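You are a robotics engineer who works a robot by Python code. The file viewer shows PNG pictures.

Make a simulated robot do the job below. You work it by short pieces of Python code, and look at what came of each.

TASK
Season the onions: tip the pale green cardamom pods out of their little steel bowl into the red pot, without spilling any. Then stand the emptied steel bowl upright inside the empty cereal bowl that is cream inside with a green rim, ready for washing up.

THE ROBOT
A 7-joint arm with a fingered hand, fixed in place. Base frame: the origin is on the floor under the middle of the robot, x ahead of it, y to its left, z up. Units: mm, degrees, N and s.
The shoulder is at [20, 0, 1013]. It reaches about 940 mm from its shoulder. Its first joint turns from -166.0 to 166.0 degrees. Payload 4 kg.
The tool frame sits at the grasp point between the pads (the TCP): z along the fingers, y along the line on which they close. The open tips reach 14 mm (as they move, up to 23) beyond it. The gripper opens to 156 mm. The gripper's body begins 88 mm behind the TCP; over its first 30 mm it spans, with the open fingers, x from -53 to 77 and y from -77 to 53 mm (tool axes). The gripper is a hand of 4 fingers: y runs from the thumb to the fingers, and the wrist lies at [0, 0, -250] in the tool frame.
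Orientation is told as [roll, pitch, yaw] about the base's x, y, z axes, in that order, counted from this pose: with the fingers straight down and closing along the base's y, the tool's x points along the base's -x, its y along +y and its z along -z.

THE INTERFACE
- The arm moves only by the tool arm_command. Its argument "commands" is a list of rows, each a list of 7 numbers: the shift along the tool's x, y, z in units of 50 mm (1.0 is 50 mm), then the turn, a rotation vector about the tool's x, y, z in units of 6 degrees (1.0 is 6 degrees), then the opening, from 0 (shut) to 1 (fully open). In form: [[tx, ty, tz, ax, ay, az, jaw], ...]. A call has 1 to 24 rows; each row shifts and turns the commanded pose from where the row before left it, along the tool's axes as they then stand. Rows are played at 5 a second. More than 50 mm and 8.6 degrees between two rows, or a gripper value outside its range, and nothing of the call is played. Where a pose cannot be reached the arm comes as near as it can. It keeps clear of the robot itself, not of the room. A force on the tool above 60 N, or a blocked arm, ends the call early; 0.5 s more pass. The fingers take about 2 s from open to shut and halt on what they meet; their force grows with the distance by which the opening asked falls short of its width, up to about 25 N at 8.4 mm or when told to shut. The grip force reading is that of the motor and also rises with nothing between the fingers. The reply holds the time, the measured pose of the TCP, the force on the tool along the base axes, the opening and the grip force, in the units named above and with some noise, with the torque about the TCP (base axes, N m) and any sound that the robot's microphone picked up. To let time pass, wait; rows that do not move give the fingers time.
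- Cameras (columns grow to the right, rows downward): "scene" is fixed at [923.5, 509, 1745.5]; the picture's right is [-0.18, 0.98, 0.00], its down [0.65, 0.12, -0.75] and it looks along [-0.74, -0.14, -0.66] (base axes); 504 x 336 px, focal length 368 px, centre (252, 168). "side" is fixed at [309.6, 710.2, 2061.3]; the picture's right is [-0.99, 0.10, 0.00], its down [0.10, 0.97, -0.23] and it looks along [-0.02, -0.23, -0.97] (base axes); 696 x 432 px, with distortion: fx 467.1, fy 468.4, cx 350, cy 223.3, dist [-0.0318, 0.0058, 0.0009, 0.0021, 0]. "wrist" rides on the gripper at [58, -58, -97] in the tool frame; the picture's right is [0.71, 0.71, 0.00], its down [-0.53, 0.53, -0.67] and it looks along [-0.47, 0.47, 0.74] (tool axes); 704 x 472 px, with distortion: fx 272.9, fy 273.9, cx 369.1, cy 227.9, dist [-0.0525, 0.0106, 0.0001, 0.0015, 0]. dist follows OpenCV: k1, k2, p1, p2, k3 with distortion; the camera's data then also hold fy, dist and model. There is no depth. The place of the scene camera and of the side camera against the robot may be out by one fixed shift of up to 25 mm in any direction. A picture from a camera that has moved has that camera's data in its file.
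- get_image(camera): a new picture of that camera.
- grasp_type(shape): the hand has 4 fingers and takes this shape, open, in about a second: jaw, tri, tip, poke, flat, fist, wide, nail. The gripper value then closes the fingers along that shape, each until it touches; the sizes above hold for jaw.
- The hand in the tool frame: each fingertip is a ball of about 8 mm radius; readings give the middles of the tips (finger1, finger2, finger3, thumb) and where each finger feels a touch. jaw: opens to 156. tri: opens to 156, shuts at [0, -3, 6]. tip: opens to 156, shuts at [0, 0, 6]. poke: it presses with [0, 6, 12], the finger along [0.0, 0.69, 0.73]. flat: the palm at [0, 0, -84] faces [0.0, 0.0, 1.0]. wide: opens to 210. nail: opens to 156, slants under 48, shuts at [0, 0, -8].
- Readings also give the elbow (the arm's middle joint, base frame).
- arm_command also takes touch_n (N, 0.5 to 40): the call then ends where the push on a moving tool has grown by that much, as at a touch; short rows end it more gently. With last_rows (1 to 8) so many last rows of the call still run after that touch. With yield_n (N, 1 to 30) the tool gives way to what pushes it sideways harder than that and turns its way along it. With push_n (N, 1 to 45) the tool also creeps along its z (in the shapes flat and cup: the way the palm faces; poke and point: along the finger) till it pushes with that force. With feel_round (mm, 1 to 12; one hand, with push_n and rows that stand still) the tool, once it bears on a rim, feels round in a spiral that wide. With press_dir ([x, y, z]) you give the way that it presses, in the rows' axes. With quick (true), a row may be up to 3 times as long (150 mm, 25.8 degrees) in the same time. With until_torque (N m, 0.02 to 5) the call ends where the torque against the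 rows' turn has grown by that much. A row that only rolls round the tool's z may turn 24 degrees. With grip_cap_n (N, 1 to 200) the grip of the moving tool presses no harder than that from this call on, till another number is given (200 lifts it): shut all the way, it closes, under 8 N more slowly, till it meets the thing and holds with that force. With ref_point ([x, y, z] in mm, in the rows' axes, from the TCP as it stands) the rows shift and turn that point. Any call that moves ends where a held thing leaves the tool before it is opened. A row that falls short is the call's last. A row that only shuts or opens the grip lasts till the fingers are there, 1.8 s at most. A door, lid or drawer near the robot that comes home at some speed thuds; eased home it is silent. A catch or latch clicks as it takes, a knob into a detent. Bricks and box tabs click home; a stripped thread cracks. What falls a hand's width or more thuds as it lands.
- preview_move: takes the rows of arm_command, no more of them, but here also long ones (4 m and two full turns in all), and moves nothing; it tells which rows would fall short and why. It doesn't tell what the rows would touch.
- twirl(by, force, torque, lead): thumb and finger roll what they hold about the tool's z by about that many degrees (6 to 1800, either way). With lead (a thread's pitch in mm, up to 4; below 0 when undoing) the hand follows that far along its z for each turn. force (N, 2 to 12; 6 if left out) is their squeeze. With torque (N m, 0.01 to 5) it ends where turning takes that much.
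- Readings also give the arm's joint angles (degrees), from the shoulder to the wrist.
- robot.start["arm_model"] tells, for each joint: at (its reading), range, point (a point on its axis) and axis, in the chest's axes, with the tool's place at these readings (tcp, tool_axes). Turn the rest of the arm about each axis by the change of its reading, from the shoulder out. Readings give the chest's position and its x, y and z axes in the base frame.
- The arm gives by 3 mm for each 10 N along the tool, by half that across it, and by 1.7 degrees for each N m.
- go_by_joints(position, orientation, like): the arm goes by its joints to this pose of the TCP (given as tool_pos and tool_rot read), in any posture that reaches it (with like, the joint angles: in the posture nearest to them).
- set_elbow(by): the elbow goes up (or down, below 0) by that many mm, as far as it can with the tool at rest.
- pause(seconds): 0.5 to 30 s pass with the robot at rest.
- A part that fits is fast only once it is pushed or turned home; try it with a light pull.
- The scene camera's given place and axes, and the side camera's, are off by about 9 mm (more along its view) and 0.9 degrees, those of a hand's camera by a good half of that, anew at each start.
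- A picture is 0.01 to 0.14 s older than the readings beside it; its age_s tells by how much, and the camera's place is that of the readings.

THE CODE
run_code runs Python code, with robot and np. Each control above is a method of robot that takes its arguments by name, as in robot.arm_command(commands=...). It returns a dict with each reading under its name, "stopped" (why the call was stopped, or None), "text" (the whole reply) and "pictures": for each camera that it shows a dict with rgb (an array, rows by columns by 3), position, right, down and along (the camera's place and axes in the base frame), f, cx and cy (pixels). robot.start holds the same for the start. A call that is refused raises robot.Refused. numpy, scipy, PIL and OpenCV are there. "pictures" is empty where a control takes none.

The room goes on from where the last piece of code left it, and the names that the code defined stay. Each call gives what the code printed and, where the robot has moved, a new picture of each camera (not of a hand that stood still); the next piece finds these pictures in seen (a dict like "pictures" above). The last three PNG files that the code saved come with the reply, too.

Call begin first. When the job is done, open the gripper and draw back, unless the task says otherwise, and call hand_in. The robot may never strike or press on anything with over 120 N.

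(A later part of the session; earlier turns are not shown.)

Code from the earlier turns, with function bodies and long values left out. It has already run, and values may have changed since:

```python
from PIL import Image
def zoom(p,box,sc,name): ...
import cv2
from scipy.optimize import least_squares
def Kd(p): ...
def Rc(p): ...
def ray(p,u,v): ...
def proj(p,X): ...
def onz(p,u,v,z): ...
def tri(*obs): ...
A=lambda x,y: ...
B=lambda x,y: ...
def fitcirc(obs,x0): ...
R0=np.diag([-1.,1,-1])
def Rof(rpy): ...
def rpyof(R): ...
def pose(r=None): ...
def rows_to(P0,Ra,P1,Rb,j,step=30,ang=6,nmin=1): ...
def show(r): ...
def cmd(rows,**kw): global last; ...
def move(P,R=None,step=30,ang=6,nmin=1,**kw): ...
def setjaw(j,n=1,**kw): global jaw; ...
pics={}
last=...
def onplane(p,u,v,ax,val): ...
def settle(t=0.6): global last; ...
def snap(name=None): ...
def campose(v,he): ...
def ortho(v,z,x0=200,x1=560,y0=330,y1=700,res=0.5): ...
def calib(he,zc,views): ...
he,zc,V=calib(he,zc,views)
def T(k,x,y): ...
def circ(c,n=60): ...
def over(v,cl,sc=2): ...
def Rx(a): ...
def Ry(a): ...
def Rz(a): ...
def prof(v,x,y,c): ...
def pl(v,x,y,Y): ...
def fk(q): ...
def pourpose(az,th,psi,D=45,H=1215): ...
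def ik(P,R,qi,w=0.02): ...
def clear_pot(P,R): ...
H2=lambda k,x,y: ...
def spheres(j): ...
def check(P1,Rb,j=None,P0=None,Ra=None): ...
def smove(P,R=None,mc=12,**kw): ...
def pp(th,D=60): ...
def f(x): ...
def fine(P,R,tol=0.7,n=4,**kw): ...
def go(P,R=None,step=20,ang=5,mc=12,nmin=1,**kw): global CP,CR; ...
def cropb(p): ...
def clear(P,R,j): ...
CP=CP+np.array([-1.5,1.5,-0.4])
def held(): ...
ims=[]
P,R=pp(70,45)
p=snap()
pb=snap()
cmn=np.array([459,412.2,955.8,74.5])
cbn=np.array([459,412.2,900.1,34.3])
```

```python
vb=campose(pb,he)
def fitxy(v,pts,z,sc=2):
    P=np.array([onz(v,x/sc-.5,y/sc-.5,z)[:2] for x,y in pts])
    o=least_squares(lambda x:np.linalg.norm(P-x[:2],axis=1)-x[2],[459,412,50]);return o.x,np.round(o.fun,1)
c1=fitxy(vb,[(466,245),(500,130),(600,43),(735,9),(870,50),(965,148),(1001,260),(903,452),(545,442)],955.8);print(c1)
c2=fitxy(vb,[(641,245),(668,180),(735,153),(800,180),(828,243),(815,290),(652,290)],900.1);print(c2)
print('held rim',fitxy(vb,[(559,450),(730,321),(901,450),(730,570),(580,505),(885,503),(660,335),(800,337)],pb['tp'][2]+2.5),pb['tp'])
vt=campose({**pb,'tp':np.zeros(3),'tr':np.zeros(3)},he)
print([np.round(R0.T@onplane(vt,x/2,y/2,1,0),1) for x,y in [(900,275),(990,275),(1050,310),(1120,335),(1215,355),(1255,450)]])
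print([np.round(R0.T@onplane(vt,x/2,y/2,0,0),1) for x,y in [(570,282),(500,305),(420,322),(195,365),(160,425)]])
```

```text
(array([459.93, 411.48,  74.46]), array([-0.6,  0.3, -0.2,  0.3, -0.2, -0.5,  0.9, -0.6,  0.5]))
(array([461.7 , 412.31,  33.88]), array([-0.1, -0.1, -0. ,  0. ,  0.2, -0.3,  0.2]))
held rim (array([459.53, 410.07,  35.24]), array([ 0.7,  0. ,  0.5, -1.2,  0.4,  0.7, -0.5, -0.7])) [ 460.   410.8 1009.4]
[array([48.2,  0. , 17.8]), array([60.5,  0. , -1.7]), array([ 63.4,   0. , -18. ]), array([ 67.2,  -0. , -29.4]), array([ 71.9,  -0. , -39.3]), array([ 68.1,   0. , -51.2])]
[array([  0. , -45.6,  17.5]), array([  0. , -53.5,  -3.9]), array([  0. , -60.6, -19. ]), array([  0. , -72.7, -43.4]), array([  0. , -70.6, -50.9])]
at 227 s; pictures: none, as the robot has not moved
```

```python
r=go([459.6,413.2,975],step=6,mc=-50);held()
r=go([459.6,413.2,936],step=3,mc=-50,touch_n=2.5)
print(settle(1.0)['text'])
p=snap();Image.fromarray(over(campose(p,he),[[460.3,411.7,955.8,74.5],[460.3,411.7,900.1,34.3]])).save('a.png')
zoom(robot.get_image(camera='scene')['pictures']['scene'],(190,225,300,330),9,'b.png')
```

```text
clear {'pot': 254, 'handle': 231, 'cream': 2, 'top': 72}
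{'time': 228.2, 'stopped': None, 'tool_pos': [460.5, 414.1, 974.2], 'tool_rot': [-0.1, 0.0, -179.9], 'wrist_force': [-0.5, -0.5, 0.0], 'ft_torque': [0.03, -0.02, 0.01], 'grip_width': 59.8, 'gripper_force': 12.1, 'joint angles': [-13.6, 54.4, 65.9, 58.1, 132.1, -91.4, -25.6], 'elbow': [278.5, 96.4, 1189.7]}
clear {'pot': 254, 'handle': 231, 'cream': -10, 'top': 32}
{'time': 231.3, 'stopped': None, 'tool_pos': [460.5, 412.7, 933.7], 'tool_rot': [-0.1, 0.0, -179.9], 'wrist_force': [-0.5, 0.0, -0.5], 'ft_torque': [0.01, 0.01, 0.01], 'grip_width': 59.8, 'gripper_force': 12.1, 'joint angles': [-12.0, 56.2, 65.1, 62.8, 131.0, -86.6, -24.2], 'elbow': [284.5, 91.1, 1179.5]}
time: 232.3
tool_pos: [460.5, 412.7, 933.6]
tool_rot: [-0.1, 0.0, -179.9]
wrist_force: [-0.4, 0.8, -0.2]
mean force: [0.19, -0.04, -0.15]
ft_torque: [0.01, 0.01, -0.01]
grip_width: 59.8
gripper_force: 11.9
shape: jaw
fingertips: [[36.9, -0.4, 6.3], [-0.4, 36.5, 6.2], [-37.0, 0.8, 6.2], [-0.4, -38.6, 5.5]]
touch: [[32.6, 0.7, 5.1], [0.6, 32.9, 5.6], [-32.2, -0.1, 4.7], [-1.8, -33.1, 1.5]]
joint angles: [-12.0, 56.2, 65.1, 62.9, 131.0, -86.6, -24.2]
elbow: [284.5, 91.1, 1179.5]
chest position: [0.3, 0.1, 1013.3]
chest axes: [[1.0, 0.0, 0.0], [0.0, 1.0, 0.0], [0.0, 0.0, 1.0]]
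41 [460.5 412.7 933.6] [  -0.1    0.  -179.9] [ 520.3  471.1 1031. ]
at 233 s; pictures: scene, wrist, side, a.png, b.png
```

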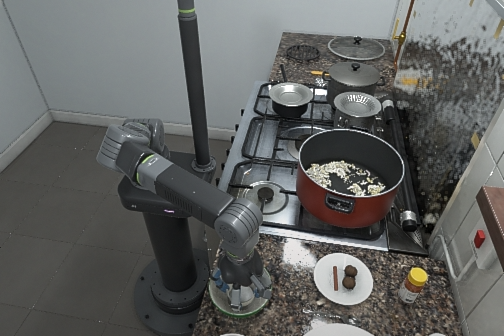

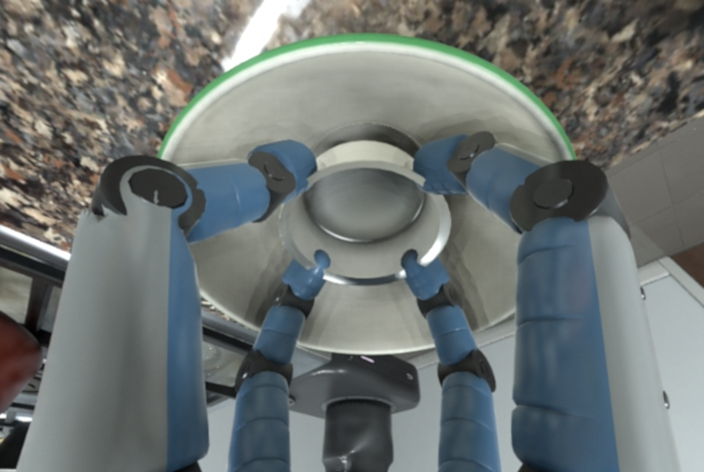

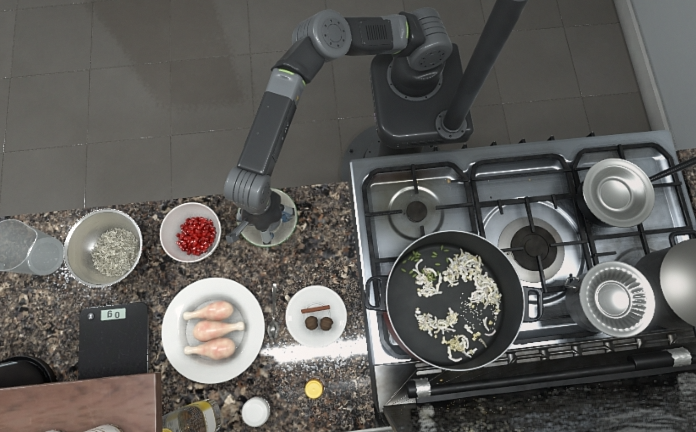

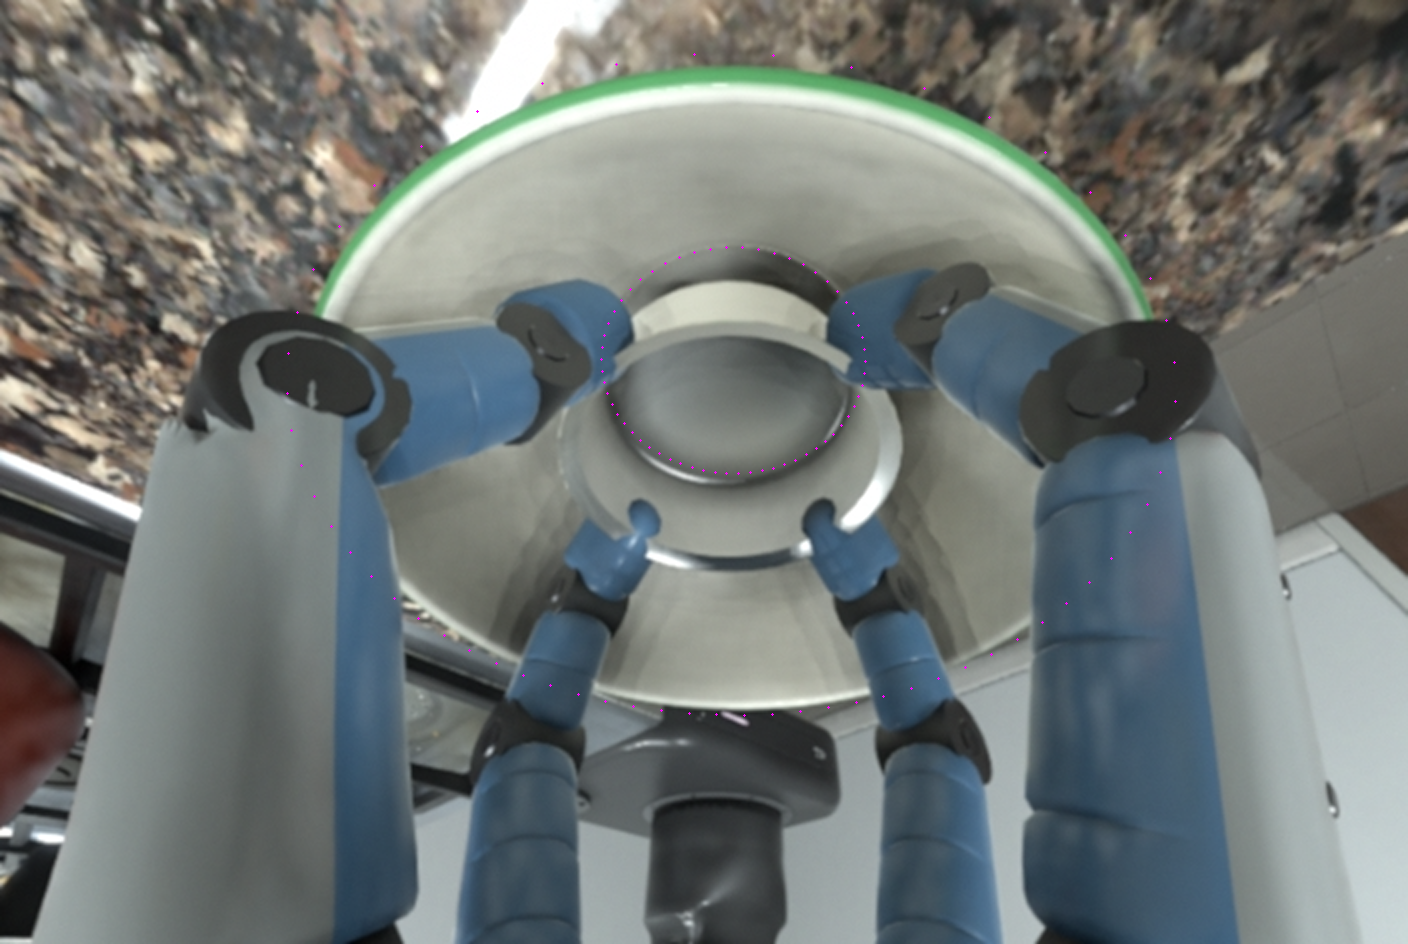

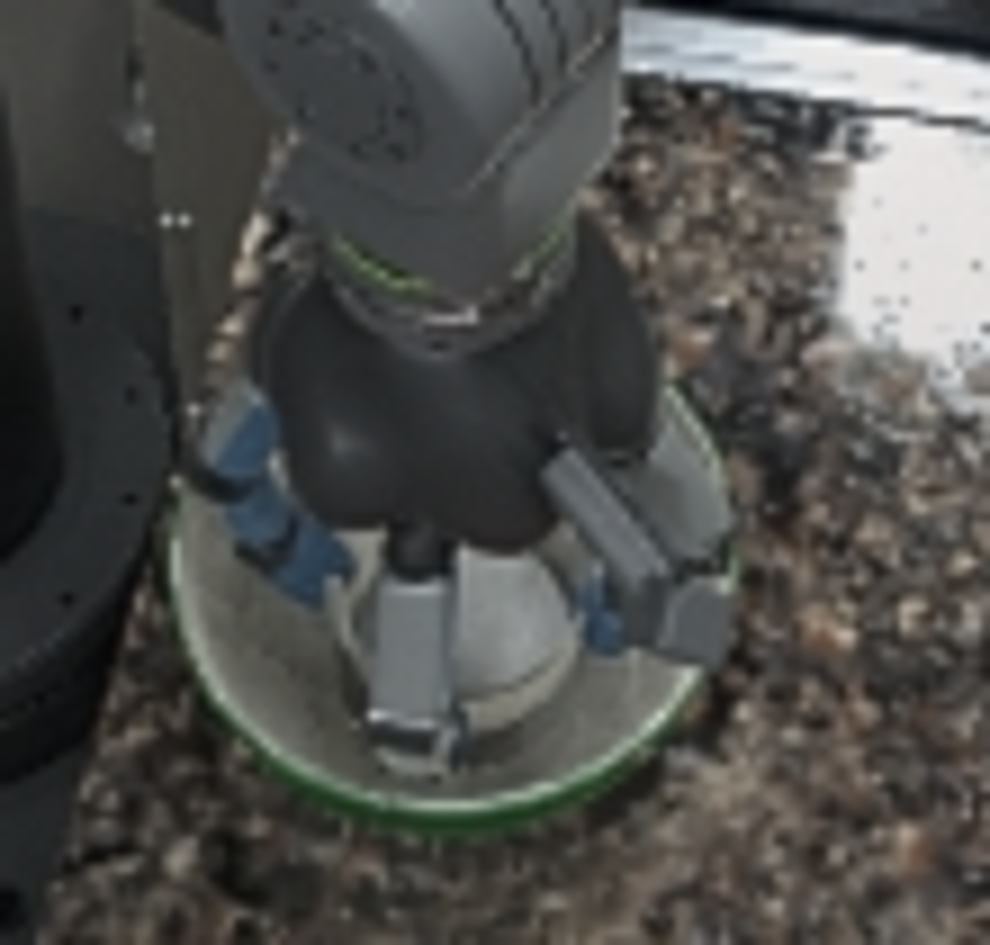

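```python
r=go([460.0,412.6,918],step=1,mc=-50,touch_n=2.5)
print(settle(1.0)['text'])
p=snap();Image.fromarray(cv2.resize(p['rgb'][20:400,130:600],None,fx=3,fy=3,interpolation=cv2.INTER_CUBIC)).save('a.png')
zoom(robot.get_image(camera='scene')['pictures']['scene'],(190,225,300,330),9,'b.png')
```

```text
clear {'pot': 254, 'handle': 231, 'cream': -10, 'top': 14}
STOPPED time: 237.2
tool_pos: [459.6, 414.4, 920.6]
tool_rot: [0.0, 0.0, -179.9]
wrist_force: [0.7, 0.0, 1.8]
ft_torque: [-0.05, -0.03, -0.01]
grip_width: 59.8
gripper_force: 11.9
shape: jaw
fingertips: [[36.9, -0.4, 6.3], [-0.4, 36.5, 6.2], [-37.0, 0.8, 6.2], [-0.4, -38.6, 5.5]]
touch: [[31.8, 1.2, 4.6], [0.1, 32.3, 5.1], [-32.5, -0.3, 4.9], [-0.5, -33.1, 2.5]]
joint angles: [-11.6, 56.9, 64.7, 64.5, 130.6, -84.9, -23.4]
elbow: [287.9, 90.5, 1179.2]
joints allow a turn about the tool's z of: [210.0, -150.0]
chest position: [0.3, 0.1, 1013.3]
chest axes: [[1.0, 0.0, 0.0], [0.0, 1.0, 0.0], [0.0, 0.0, 1.0]]
stopped in row 19: the force on the tool changed by as much as was asked; the commanded pose now lies on the row's line, as far along as the tool got
{'time': 237.2, 'stopped': "stopped in row 19: the force on the tool changed by as much as was asked; the commanded pose now lies on the row's line, as far along as the tool got", 'tool_pos': [459.6, 414.4, 920.6], 'tool_rot': [0.0, 0.0, -179.9], 'wrist_force': [0.7, 0.0, 1.8], 'ft_torque': [-0.05, -0.03, -0.01], 'grip_width': 59.8, 'gripper_force': 11.9, 'joint angles': [-11.6, 56.9, 64.7, 64.5, 130.6, -84.9, -23.4], 'elbow': [287.9, 90.5, 1179.2]}
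time: 238.2
tool_pos: [459.7, 414.4, 920.7]
tool_rot: [-0.1, 0.0, -179.9]
wrist_force: [0.1, 1.1, 1.1]
mean force: [0.05, -0.05, 0.81]
ft_torque: [-0.04, -0.01, -0.03]
grip_width: 59.8
gripper_force: 12.0
shape: jaw
fingertips: [[36.9, -0.4, 6.3], [-0.4, 36.5, 6.2], [-37.0, 0.8, 6.2], [-0.4, -38.6, 5.5]]
touch: [[31.4, 0.6, 4.8], [0.2, 31.9, 5.0], [-32.3, -0.3, 5.3], [0.3, -33.2, 1.6]]
joint angles: [-11.6, 56.8, 64.7, 64.6, 130.6, -84.9, -23.4]
elbow: [288.1, 89.6, 1178.2]
chest position: [0.3, 0.1, 1013.3]
chest axes: [[1.0, 0.0, 0.0], [0.0, 1.0, 0.0], [0.0, 0.0, 1.0]]
42 [459.7 414.4 920.7] [  -0.1    0.  -179.9] [ 518.5  472.6 1017.1]
at 239 s; pictures: scene, wrist, side, a.png, b.png
```

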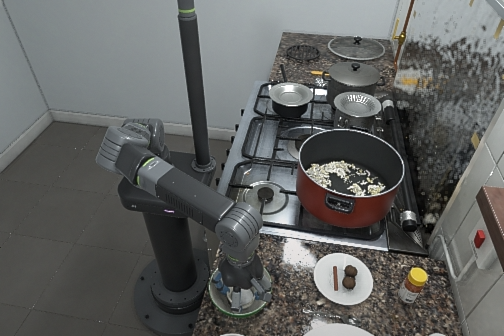

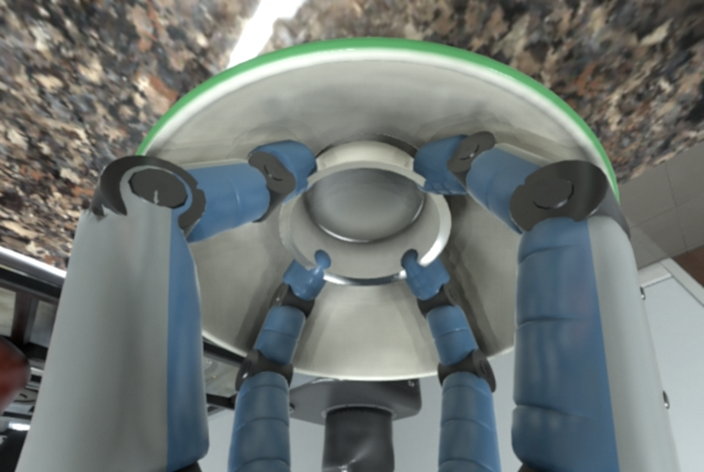

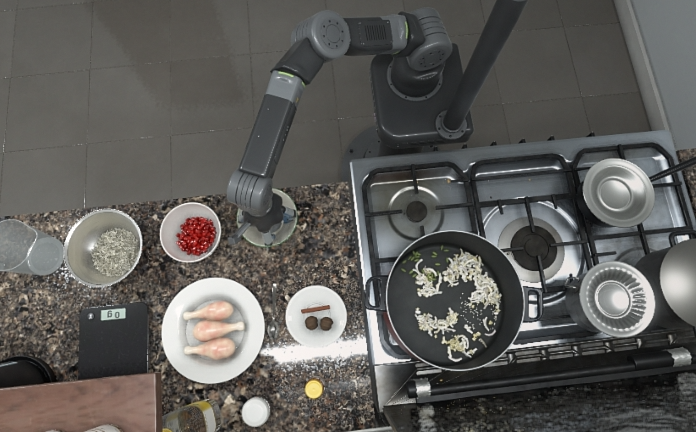

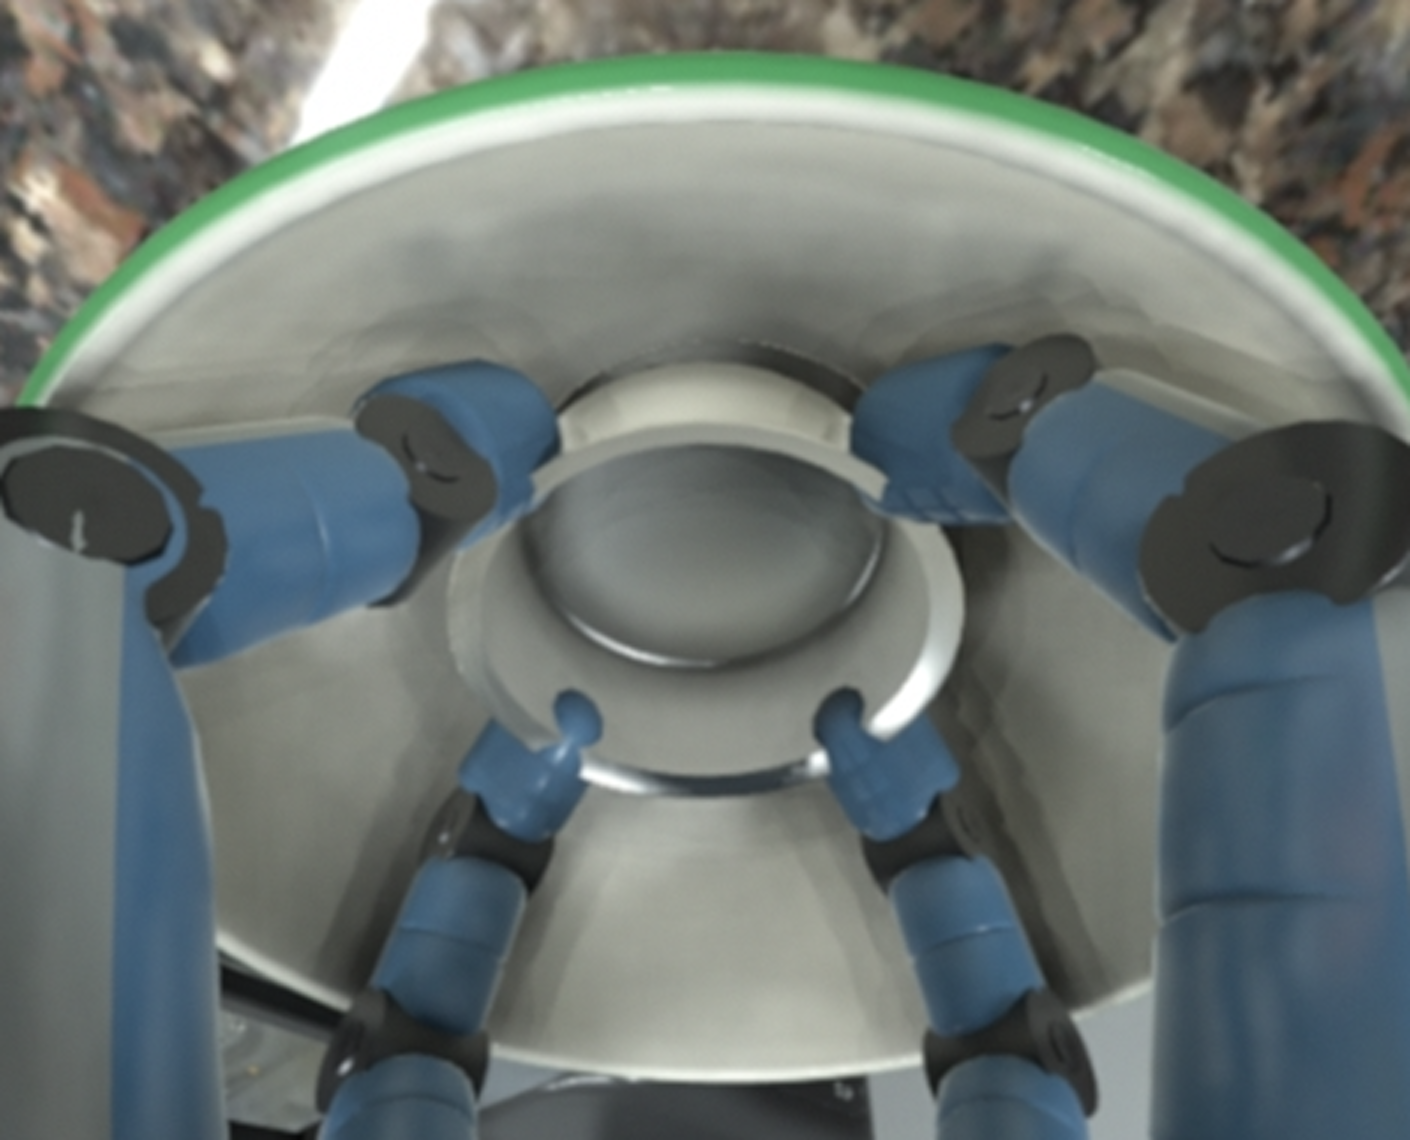

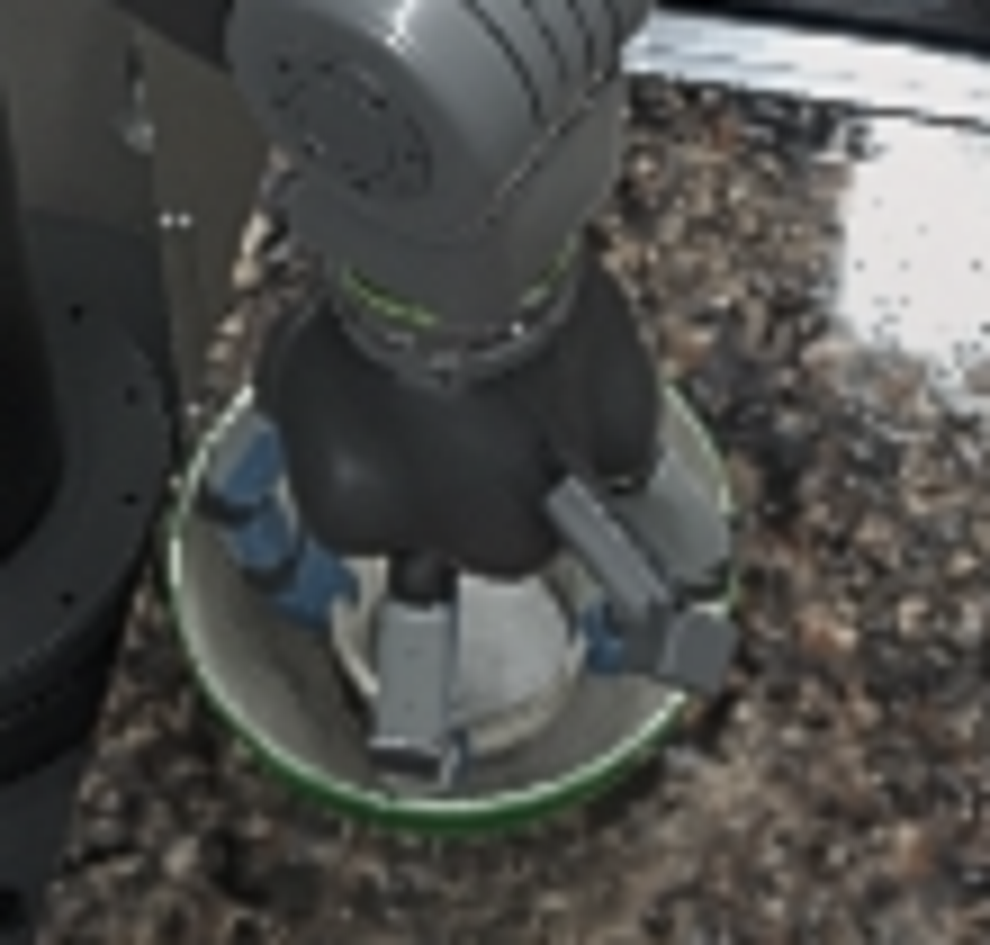

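```python
go(CP+[0,0,2],step=2,mc=-50)
go(CP+[1.2,-1.8,0],step=2,mc=-50)
r=go(CP+[0,0,-5],step=0.7,mc=-50,touch_n=2.5)
print(settle(1.0)['mean force'] if 'mean force' in last else last['text'])
r=cmd([[0,0,0,0,0,0,j] for j in [0.38,0.41,0.44,0.46,0.46]]);jaw=0.46
print(settle(1.0)['text'])
p=snap();Image.fromarray(cv2.resize(p['rgb'][20:400,130:600],None,fx=3,fy=3,interpolation=cv2.INTER_CUBIC)).save('a.png')
```

```text
clear {'pot': 254, 'handle': 231, 'cream': -10, 'top': 17}
{'time': 239.5, 'stopped': None, 'tool_pos': [459.2, 413.0, 921.1], 'tool_rot': [-0.1, 0.0, -179.9], 'wrist_force': [-0.9, -0.4, -0.3], 'ft_torque': [0.01, 0.04, 0.01], 'grip_width': 59.8, 'gripper_force': 12.1, 'joint angles': [-11.4, 56.7, 64.8, 64.6, 130.7, -85.0, -23.5], 'elbow': [288.0, 89.0, 1177.1]}
clear {'pot': 254, 'handle': 231, 'cream': -10, 'top': 19}
{'time': 240.3, 'stopped': None, 'tool_pos': [462.0, 410.2, 921.1], 'tool_rot': [-0.1, 0.0, -179.9], 'wrist_force': [0.0, -0.2, -1.2], 'ft_torque': [0.01, 0.0, -0.01], 'grip_width': 59.8, 'gripper_force': 12.4, 'joint angles': [-11.1, 56.6, 64.9, 64.6, 130.7, -85.0, -23.7], 'elbow': [287.3, 87.4, 1180.7]}
clear {'pot': 256, 'handle': 233, 'cream': -10, 'top': 14}
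STOPPED time: 242.5
tool_pos: [460.1, 410.2, 919.5]
tool_rot: [-0.1, 0.0, -179.9]
wrist_force: [0.3, 0.2, 0.8]
ft_torque: [-0.03, -0.02, 0.02]
grip_width: 59.8
gripper_force: 11.7
shape: jaw
fingertips: [[36.9, -0.4, 6.3], [-0.4, 36.5, 6.2], [-37.0, 0.8, 6.2], [-0.4, -38.6, 5.5]]
touch: [[31.3, 1.4, 5.1], [0.4, 32.0, 5.1], [-32.2, 0.0, 5.5], [-1.1, -33.2, 2.5]]
joint angles: [-11.1, 56.7, 64.8, 64.9, 130.6, -84.8, -23.6]
elbow: [287.3, 87.4, 1180.7]
joints allow a turn about the tool's z of: [210.0, -150.0]
chest position: [0.3, 0.1, 1013.3]
chest axes: [[1.0, 0.0, 0.0], [0.0, 1.0, 0.0], [0.0, 0.0, 1.0]]
stopped in row 8: the force on the tool changed by as much as was asked; the commanded pose now lies on the row's line, as far along as the tool got
{'time': 242.5, 'stopped': "stopped in row 8: the force on the tool changed by as much as was asked; the commanded pose now lies on the row's line, as far along as the tool got", 'tool_pos': [460.1, 410.2, 919.5], 'tool_rot': [-0.1, 0.0, -179.9], 'wrist_force': [0.3, 0.2, 0.8], 'ft_torque': [-0.03, -0.02, 0.02], 'grip_width': 59.8, 'gripper_force': 11.7, 'joint angles': [-11.1, 56.7, 64.8, 64.9, 130.6, -84.8, -23.6], 'elbow': [287.3, 87.4, 1180.7]}
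time: 242.5
tool_pos: [460.1, 410.2, 919.5]
tool_rot: [-0.1, 0.0, -179.9]
wrist_force: [0.3, 0.2, 0.8]
ft_torque: [-0.03, -0.02, 0.02]
grip_width: 59.8
gripper_force: 11.7
shape: jaw
fingertips: [[36.9, -0.4, 6.3], [-0.4, 36.5, 6.2], [-37.0, 0.8, 6.2], [-0.4, -38.6, 5.5]]
touch: [[31.3, 1.4, 5.1], [0.4, 32.0, 5.1], [-32.2, 0.0, 5.5], [-1.1, -33.2, 2.5]]
joint angles: [-11.1, 56.7, 64.8, 64.9, 130.6, -84.8, -23.6]
elbow: [287.3, 87.4, 1180.7]
joints allow a turn about the tool's z of: [210.0, -150.0]
chest position: [0.3, 0.1, 1013.3]
chest axes: [[1.0, 0.0, 0.0], [0.0, 1.0, 0.0], [0.0, 0.0, 1.0]]
stopped in row 8: the force on the tool changed by as much as was asked; the commanded pose now lies on the row's line, as far along as the tool got
time: 245.7
tool_pos: [459.0, 410.3, 919.7]
tool_rot: [-0.2, -0.1, -180.0]
wrist_force: [0.3, 0.5, 1.6]
mean force: [-0.19, 1.56, 1.94]
ft_torque: [0.0, -0.02, -0.06]
grip_width: 69.5
gripper_force: 0.1
shape: jaw
fingertips: [[39.8, 1.3, 6.1], [0.2, 40.7, 5.9], [-39.7, 0.7, 6.1], [-0.6, -42.2, 5.5]]
touch: [[63.5, 0.5, -8.1], [-0.4, 64.3, -8.2], [-62.8, 1.5, -8.1], [1.0, -69.5, -33.4]]
joint angles: [-11.1, 56.7, 64.8, 64.8, 130.7, -84.8, -23.6]
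elbow: [287.3, 87.4, 1180.7]
chest position: [0.3, 0.1, 1013.3]
chest axes: [[1.0, 0.0, 0.0], [0.0, 1.0, 0.0], [0.0, 0.0, 1.0]]
43 [459.1 410.4 919.8] [ -0.2   0.  180. ] [ 519.5  468.8 1017.2]
at 246 s; pictures: scene, wrist, side, a.png
```

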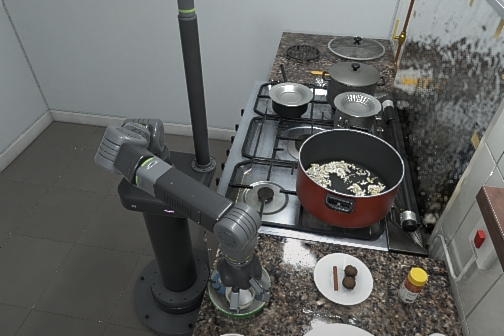

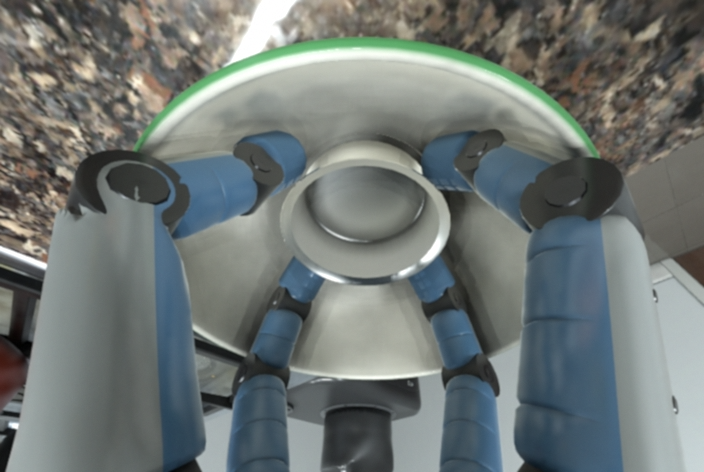

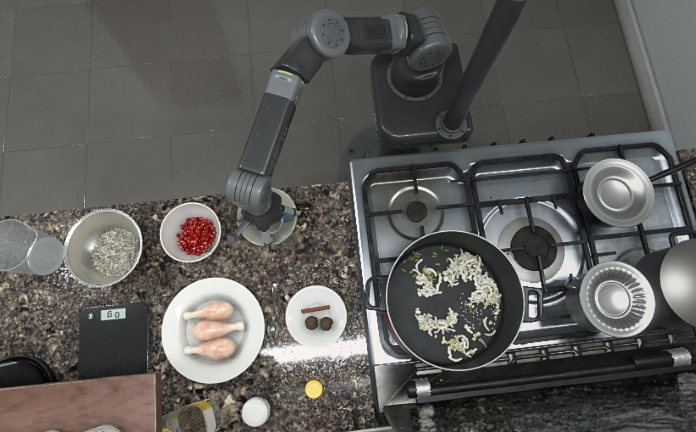

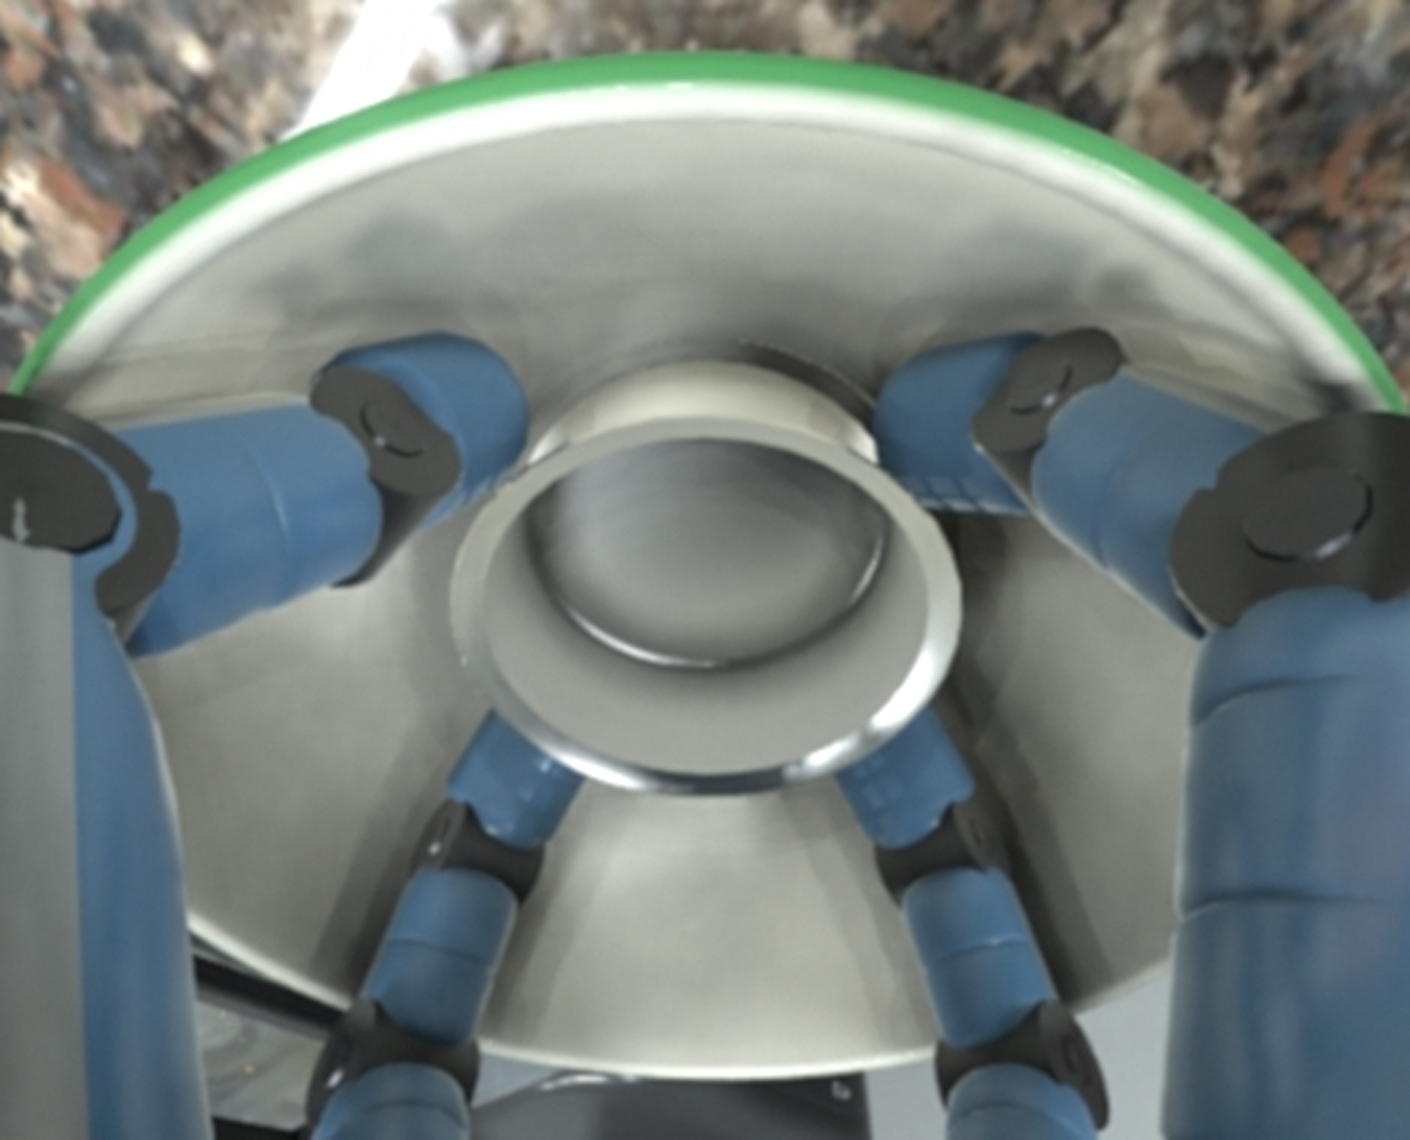

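```python
def brief():
    settle(0.8)
    print([l for l in last['text'].split('\n') if l.split(':')[0] in('tool_pos','mean force','grip_width','fingertips','touch') or 'sound' in l])
setjaw(0.42,2);brief()
go(CP+[0,0,4],step=1,mc=-50);brief()
setjaw(0.45,2);brief()
go(CP+[0,0,3],step=1,mc=-50);brief()
p=snap();Image.fromarray(cv2.resize(p['rgb'][20:400,130:600],None,fx=3,fy=3,interpolation=cv2.INTER_CUBIC)).save('a.png')
```

```text
['tool_pos: [462.4, 410.4, 919.7]', 'mean force: [-0.47, -0.05, 0.71]', 'grip_width: 64.3', 'fingertips: [[39.6, -0.5, 5.8], [0.1, 38.3, 6.7], [-39.5, 0.3, 6.2], [-0.3, -41.8, 6.1]]', 'touch: [[32.4, 1.6, 6.2], [0.3, 31.9, 4.7], [-31.3, -0.7, 5.2], [-0.9, -35.9, -0.1]]']
clear {'pot': 256, 'handle': 233, 'cream': -10, 'top': 16}
STOPPED time: 249.8
tool_pos: [461.7, 411.7, 921.5]
tool_rot: [-0.1, 0.0, -179.9]
wrist_force: [-0.8, 0.2, 0.1]
ft_torque: [0.01, 0.0, 0.01]
grip_width: 65.9
gripper_force: 0.0
shape: jaw
fingertips: [[39.8, -0.4, 6.5], [-0.3, 41.2, 5.6], [-40.5, -0.5, 6.3], [-0.3, -41.8, 6.1]]
touch: [[63.1, -1.2, -8.5], -, -, -]
joint angles: [-11.2, 56.6, 64.9, 64.5, 130.7, -85.1, -23.8]
elbow: [289.6, 85.5, 1180.2]
joints allow a turn about the tool's z of: [210.0, -150.0]
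chest position: [0.3, 0.1, 1013.3]
chest axes: [[1.0, 0.0, 0.0], [0.0, 1.0, 0.0], [0.0, 0.0, 1.0]]
stopped in row 4: the held thing left the tool; the commanded pose is now the measured one
{'time': 249.8, 'stopped': 'stopped in row 4: the held thing left the tool; the commanded pose is now the measured one', 'tool_pos': [461.7, 411.7, 921.5], 'tool_rot': [-0.1, 0.0, -179.9], 'wrist_force': [-0.8, 0.2, 0.1], 'ft_torque': [0.01, 0.0, 0.01], 'grip_width': 65.9, 'gripper_force': 0.0, 'joint angles': [-11.2, 56.6, 64.9, 64.5, 130.7, -85.1, -23.8], 'elbow': [289.6, 85.5, 1180.2]}
['tool_pos: [461.7, 411.6, 921.4]', 'mean force: [-1.22, 0.49, 0.34]', 'grip_width: 65.9', 'fingertips: [[39.8, -0.4, 6.5], [-0.3, 41.2, 5.6], [-39.8, -0.1, 6.3], [-0.3, -41.8, 6.1]]', 'touch: [[63.8, -0.4, -8.3], -, -, -]']
['tool_pos: [462.0, 411.7, 921.5]', 'mean force: [-0.25, 0.98, 0.53]', 'grip_width: 69.3', 'fingertips: [[40.6, 0.4, 6.2], [0.1, 41.4, 5.4], [-40.8, -0.3, 5.7], [0.6, -42.5, 5.7]]', 'touch: [[64.1, -0.5, -7.6], [-0.5, 65.0, -9.0], [-64.1, 0.8, -8.5], -]']
clear {'pot': 256, 'handle': 233, 'cream': -10, 'top': 18}
{'time': 253.9, 'stopped': None, 'tool_pos': [461.5, 411.0, 924.5], 'tool_rot': [-0.1, 0.0, -179.9], 'wrist_force': [0.1, 0.7, -1.0], 'ft_torque': [0.0, 0.0, -0.02], 'grip_width': 70.3, 'gripper_force': 0.1, 'joint angles': [-11.3, 56.6, 64.9, 64.1, 130.8, -85.4, -23.9], 'elbow': [289.5, 87.5, 1178.0]}
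['tool_pos: [461.4, 411.0, 924.4]', 'mean force: [0.01, 0.43, -0.05]', 'grip_width: 70.4', 'fingertips: [[42.4, 0.3, 6.0], [0.5, 43.6, 5.9], [-43.1, -0.6, 6.2], [0.6, -42.5, 5.7]]', 'touch: [[65.4, -0.6, -8.8], [-0.7, 65.8, -8.2], [-65.0, 0.3, -9.1], -]']
44 [461.3 411.  924.4] [  -0.1   -0.1 -180. ] [ 519.7  469.2 1021.2]
at 255 s; pictures: scene, wrist, side, a.png
```

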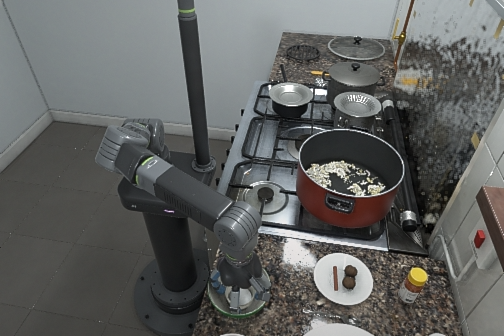

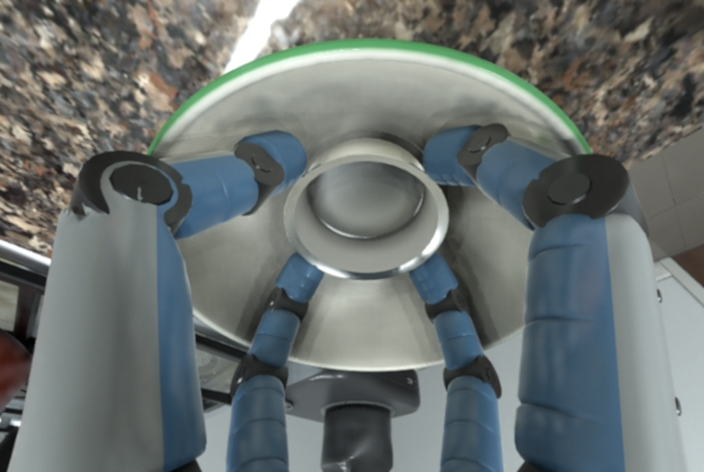

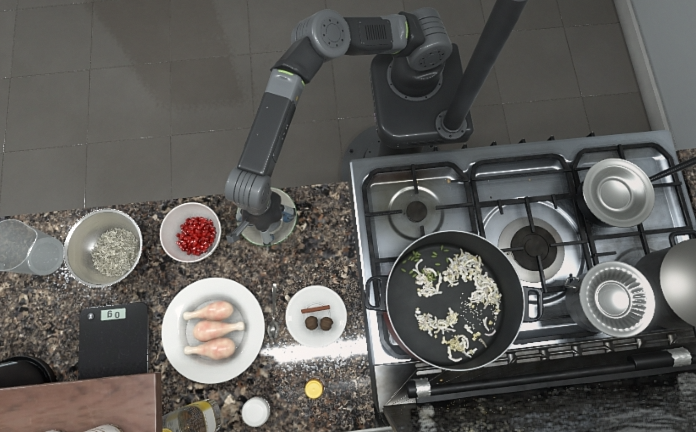

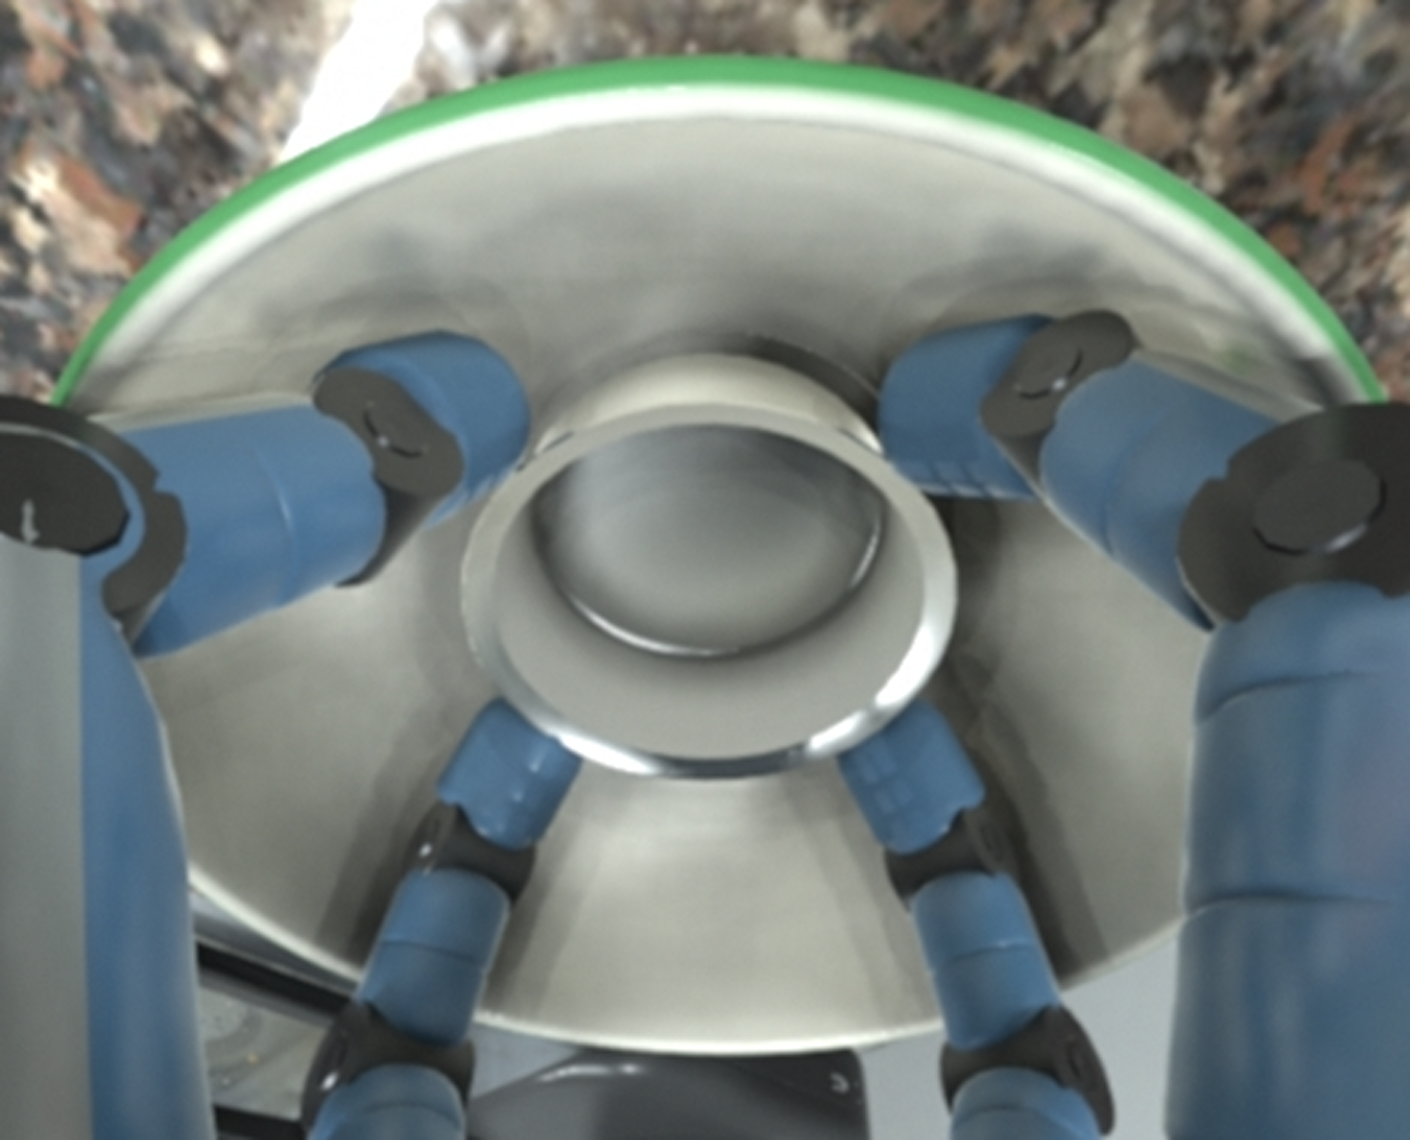

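```python
go(CP+[0,0,6],step=1,mc=-50);brief()
go(CP+[0,0,14],step=2,mc=-50);brief()
go([461,411,1020],step=8,mc=-50);brief()
setjaw(1.0)
p=snap();pfin=p
Image.fromarray(cv2.resize(p['rgb'][0:300,200:540],None,fx=4,fy=4,interpolation=cv2.INTER_CUBIC)).save('a.png')
```

```text
clear {'pot': 256, 'handle': 233, 'cream': -10, 'top': 21}
{'time': 257.1, 'stopped': None, 'tool_pos': [462.2, 410.7, 930.9], 'tool_rot': [-0.2, 0.1, 180.0], 'wrist_force': [0.2, 0.1, 0.2], 'ft_torque': [0.0, 0.0, -0.04], 'grip_width': 71.6, 'gripper_force': 0.0, 'joint angles': [-11.4, 56.2, 65.1, 63.5, 131.0, -86.2, -24.1], 'elbow': [288.1, 88.6, 1178.9]}
['tool_pos: [462.0, 410.7, 930.9]', 'mean force: [-0.27, -0.14, 0.46]', 'grip_width: 71.6', 'fingertips: [[44.0, 0.1, 6.6], [-0.3, 43.0, 7.6], [-45.0, 1.2, 5.6], [0.6, -42.5, 5.7]]', 'touch: [[67.2, -1.1, -7.2], -, [-66.9, 0.5, -8.5], -]']
clear {'pot': 256, 'handle': 233, 'cream': -10, 'top': 27}
{'time': 259.6, 'stopped': None, 'tool_pos': [461.7, 410.8, 945.1], 'tool_rot': [-0.1, 0.0, -180.0], 'wrist_force': [1.2, 1.2, -0.4], 'ft_torque': [0.0, -0.02, 0.0], 'grip_width': 70.4, 'gripper_force': 0.1, 'joint angles': [-11.7, 55.5, 65.5, 62.3, 131.4, -87.6, -24.6], 'elbow': [286.1, 92.0, 1183.8]}
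['tool_pos: [461.7, 410.7, 945.2]', 'mean force: [-0.18, -0.04, 0.3]', 'grip_width: 70.4', 'fingertips: [[42.5, -0.4, 5.6], [-0.3, 43.0, 7.6], [-43.8, 0.4, 5.4], [0.6, -42.5, 5.7]]']
clear {'pot': 256, 'handle': 233, 'cream': -10, 'top': 41}
{'time': 262.9, 'stopped': None, 'tool_pos': [459.2, 410.5, 1018.7], 'tool_rot': [-0.1, 0.0, -180.0], 'wrist_force': [-0.3, -0.1, 0.0], 'ft_torque': [-0.02, 0.04, 0.01], 'grip_width': 70.4, 'gripper_force': 0.0, 'joint angles': [-15.7, 52.7, 66.7, 51.6, 132.6, -97.4, -27.8], 'elbow': [267.1, 109.1, 1197.7]}
['tool_pos: [459.4, 410.6, 1018.4]', 'mean force: [0.17, -0.2, -0.12]', 'grip_width: 70.4', 'fingertips: [[42.5, -0.4, 5.6], [-0.3, 43.0, 7.6], [-43.8, 0.4, 5.4], [0.6, -42.5, 5.7]]']
45 [ 459.4  410.6 1018.5] [  -0.1    0.  -180. ] [ 519.2  468.5 1117.9]
at 266 s; pictures: scene, wrist, side, a.png
```

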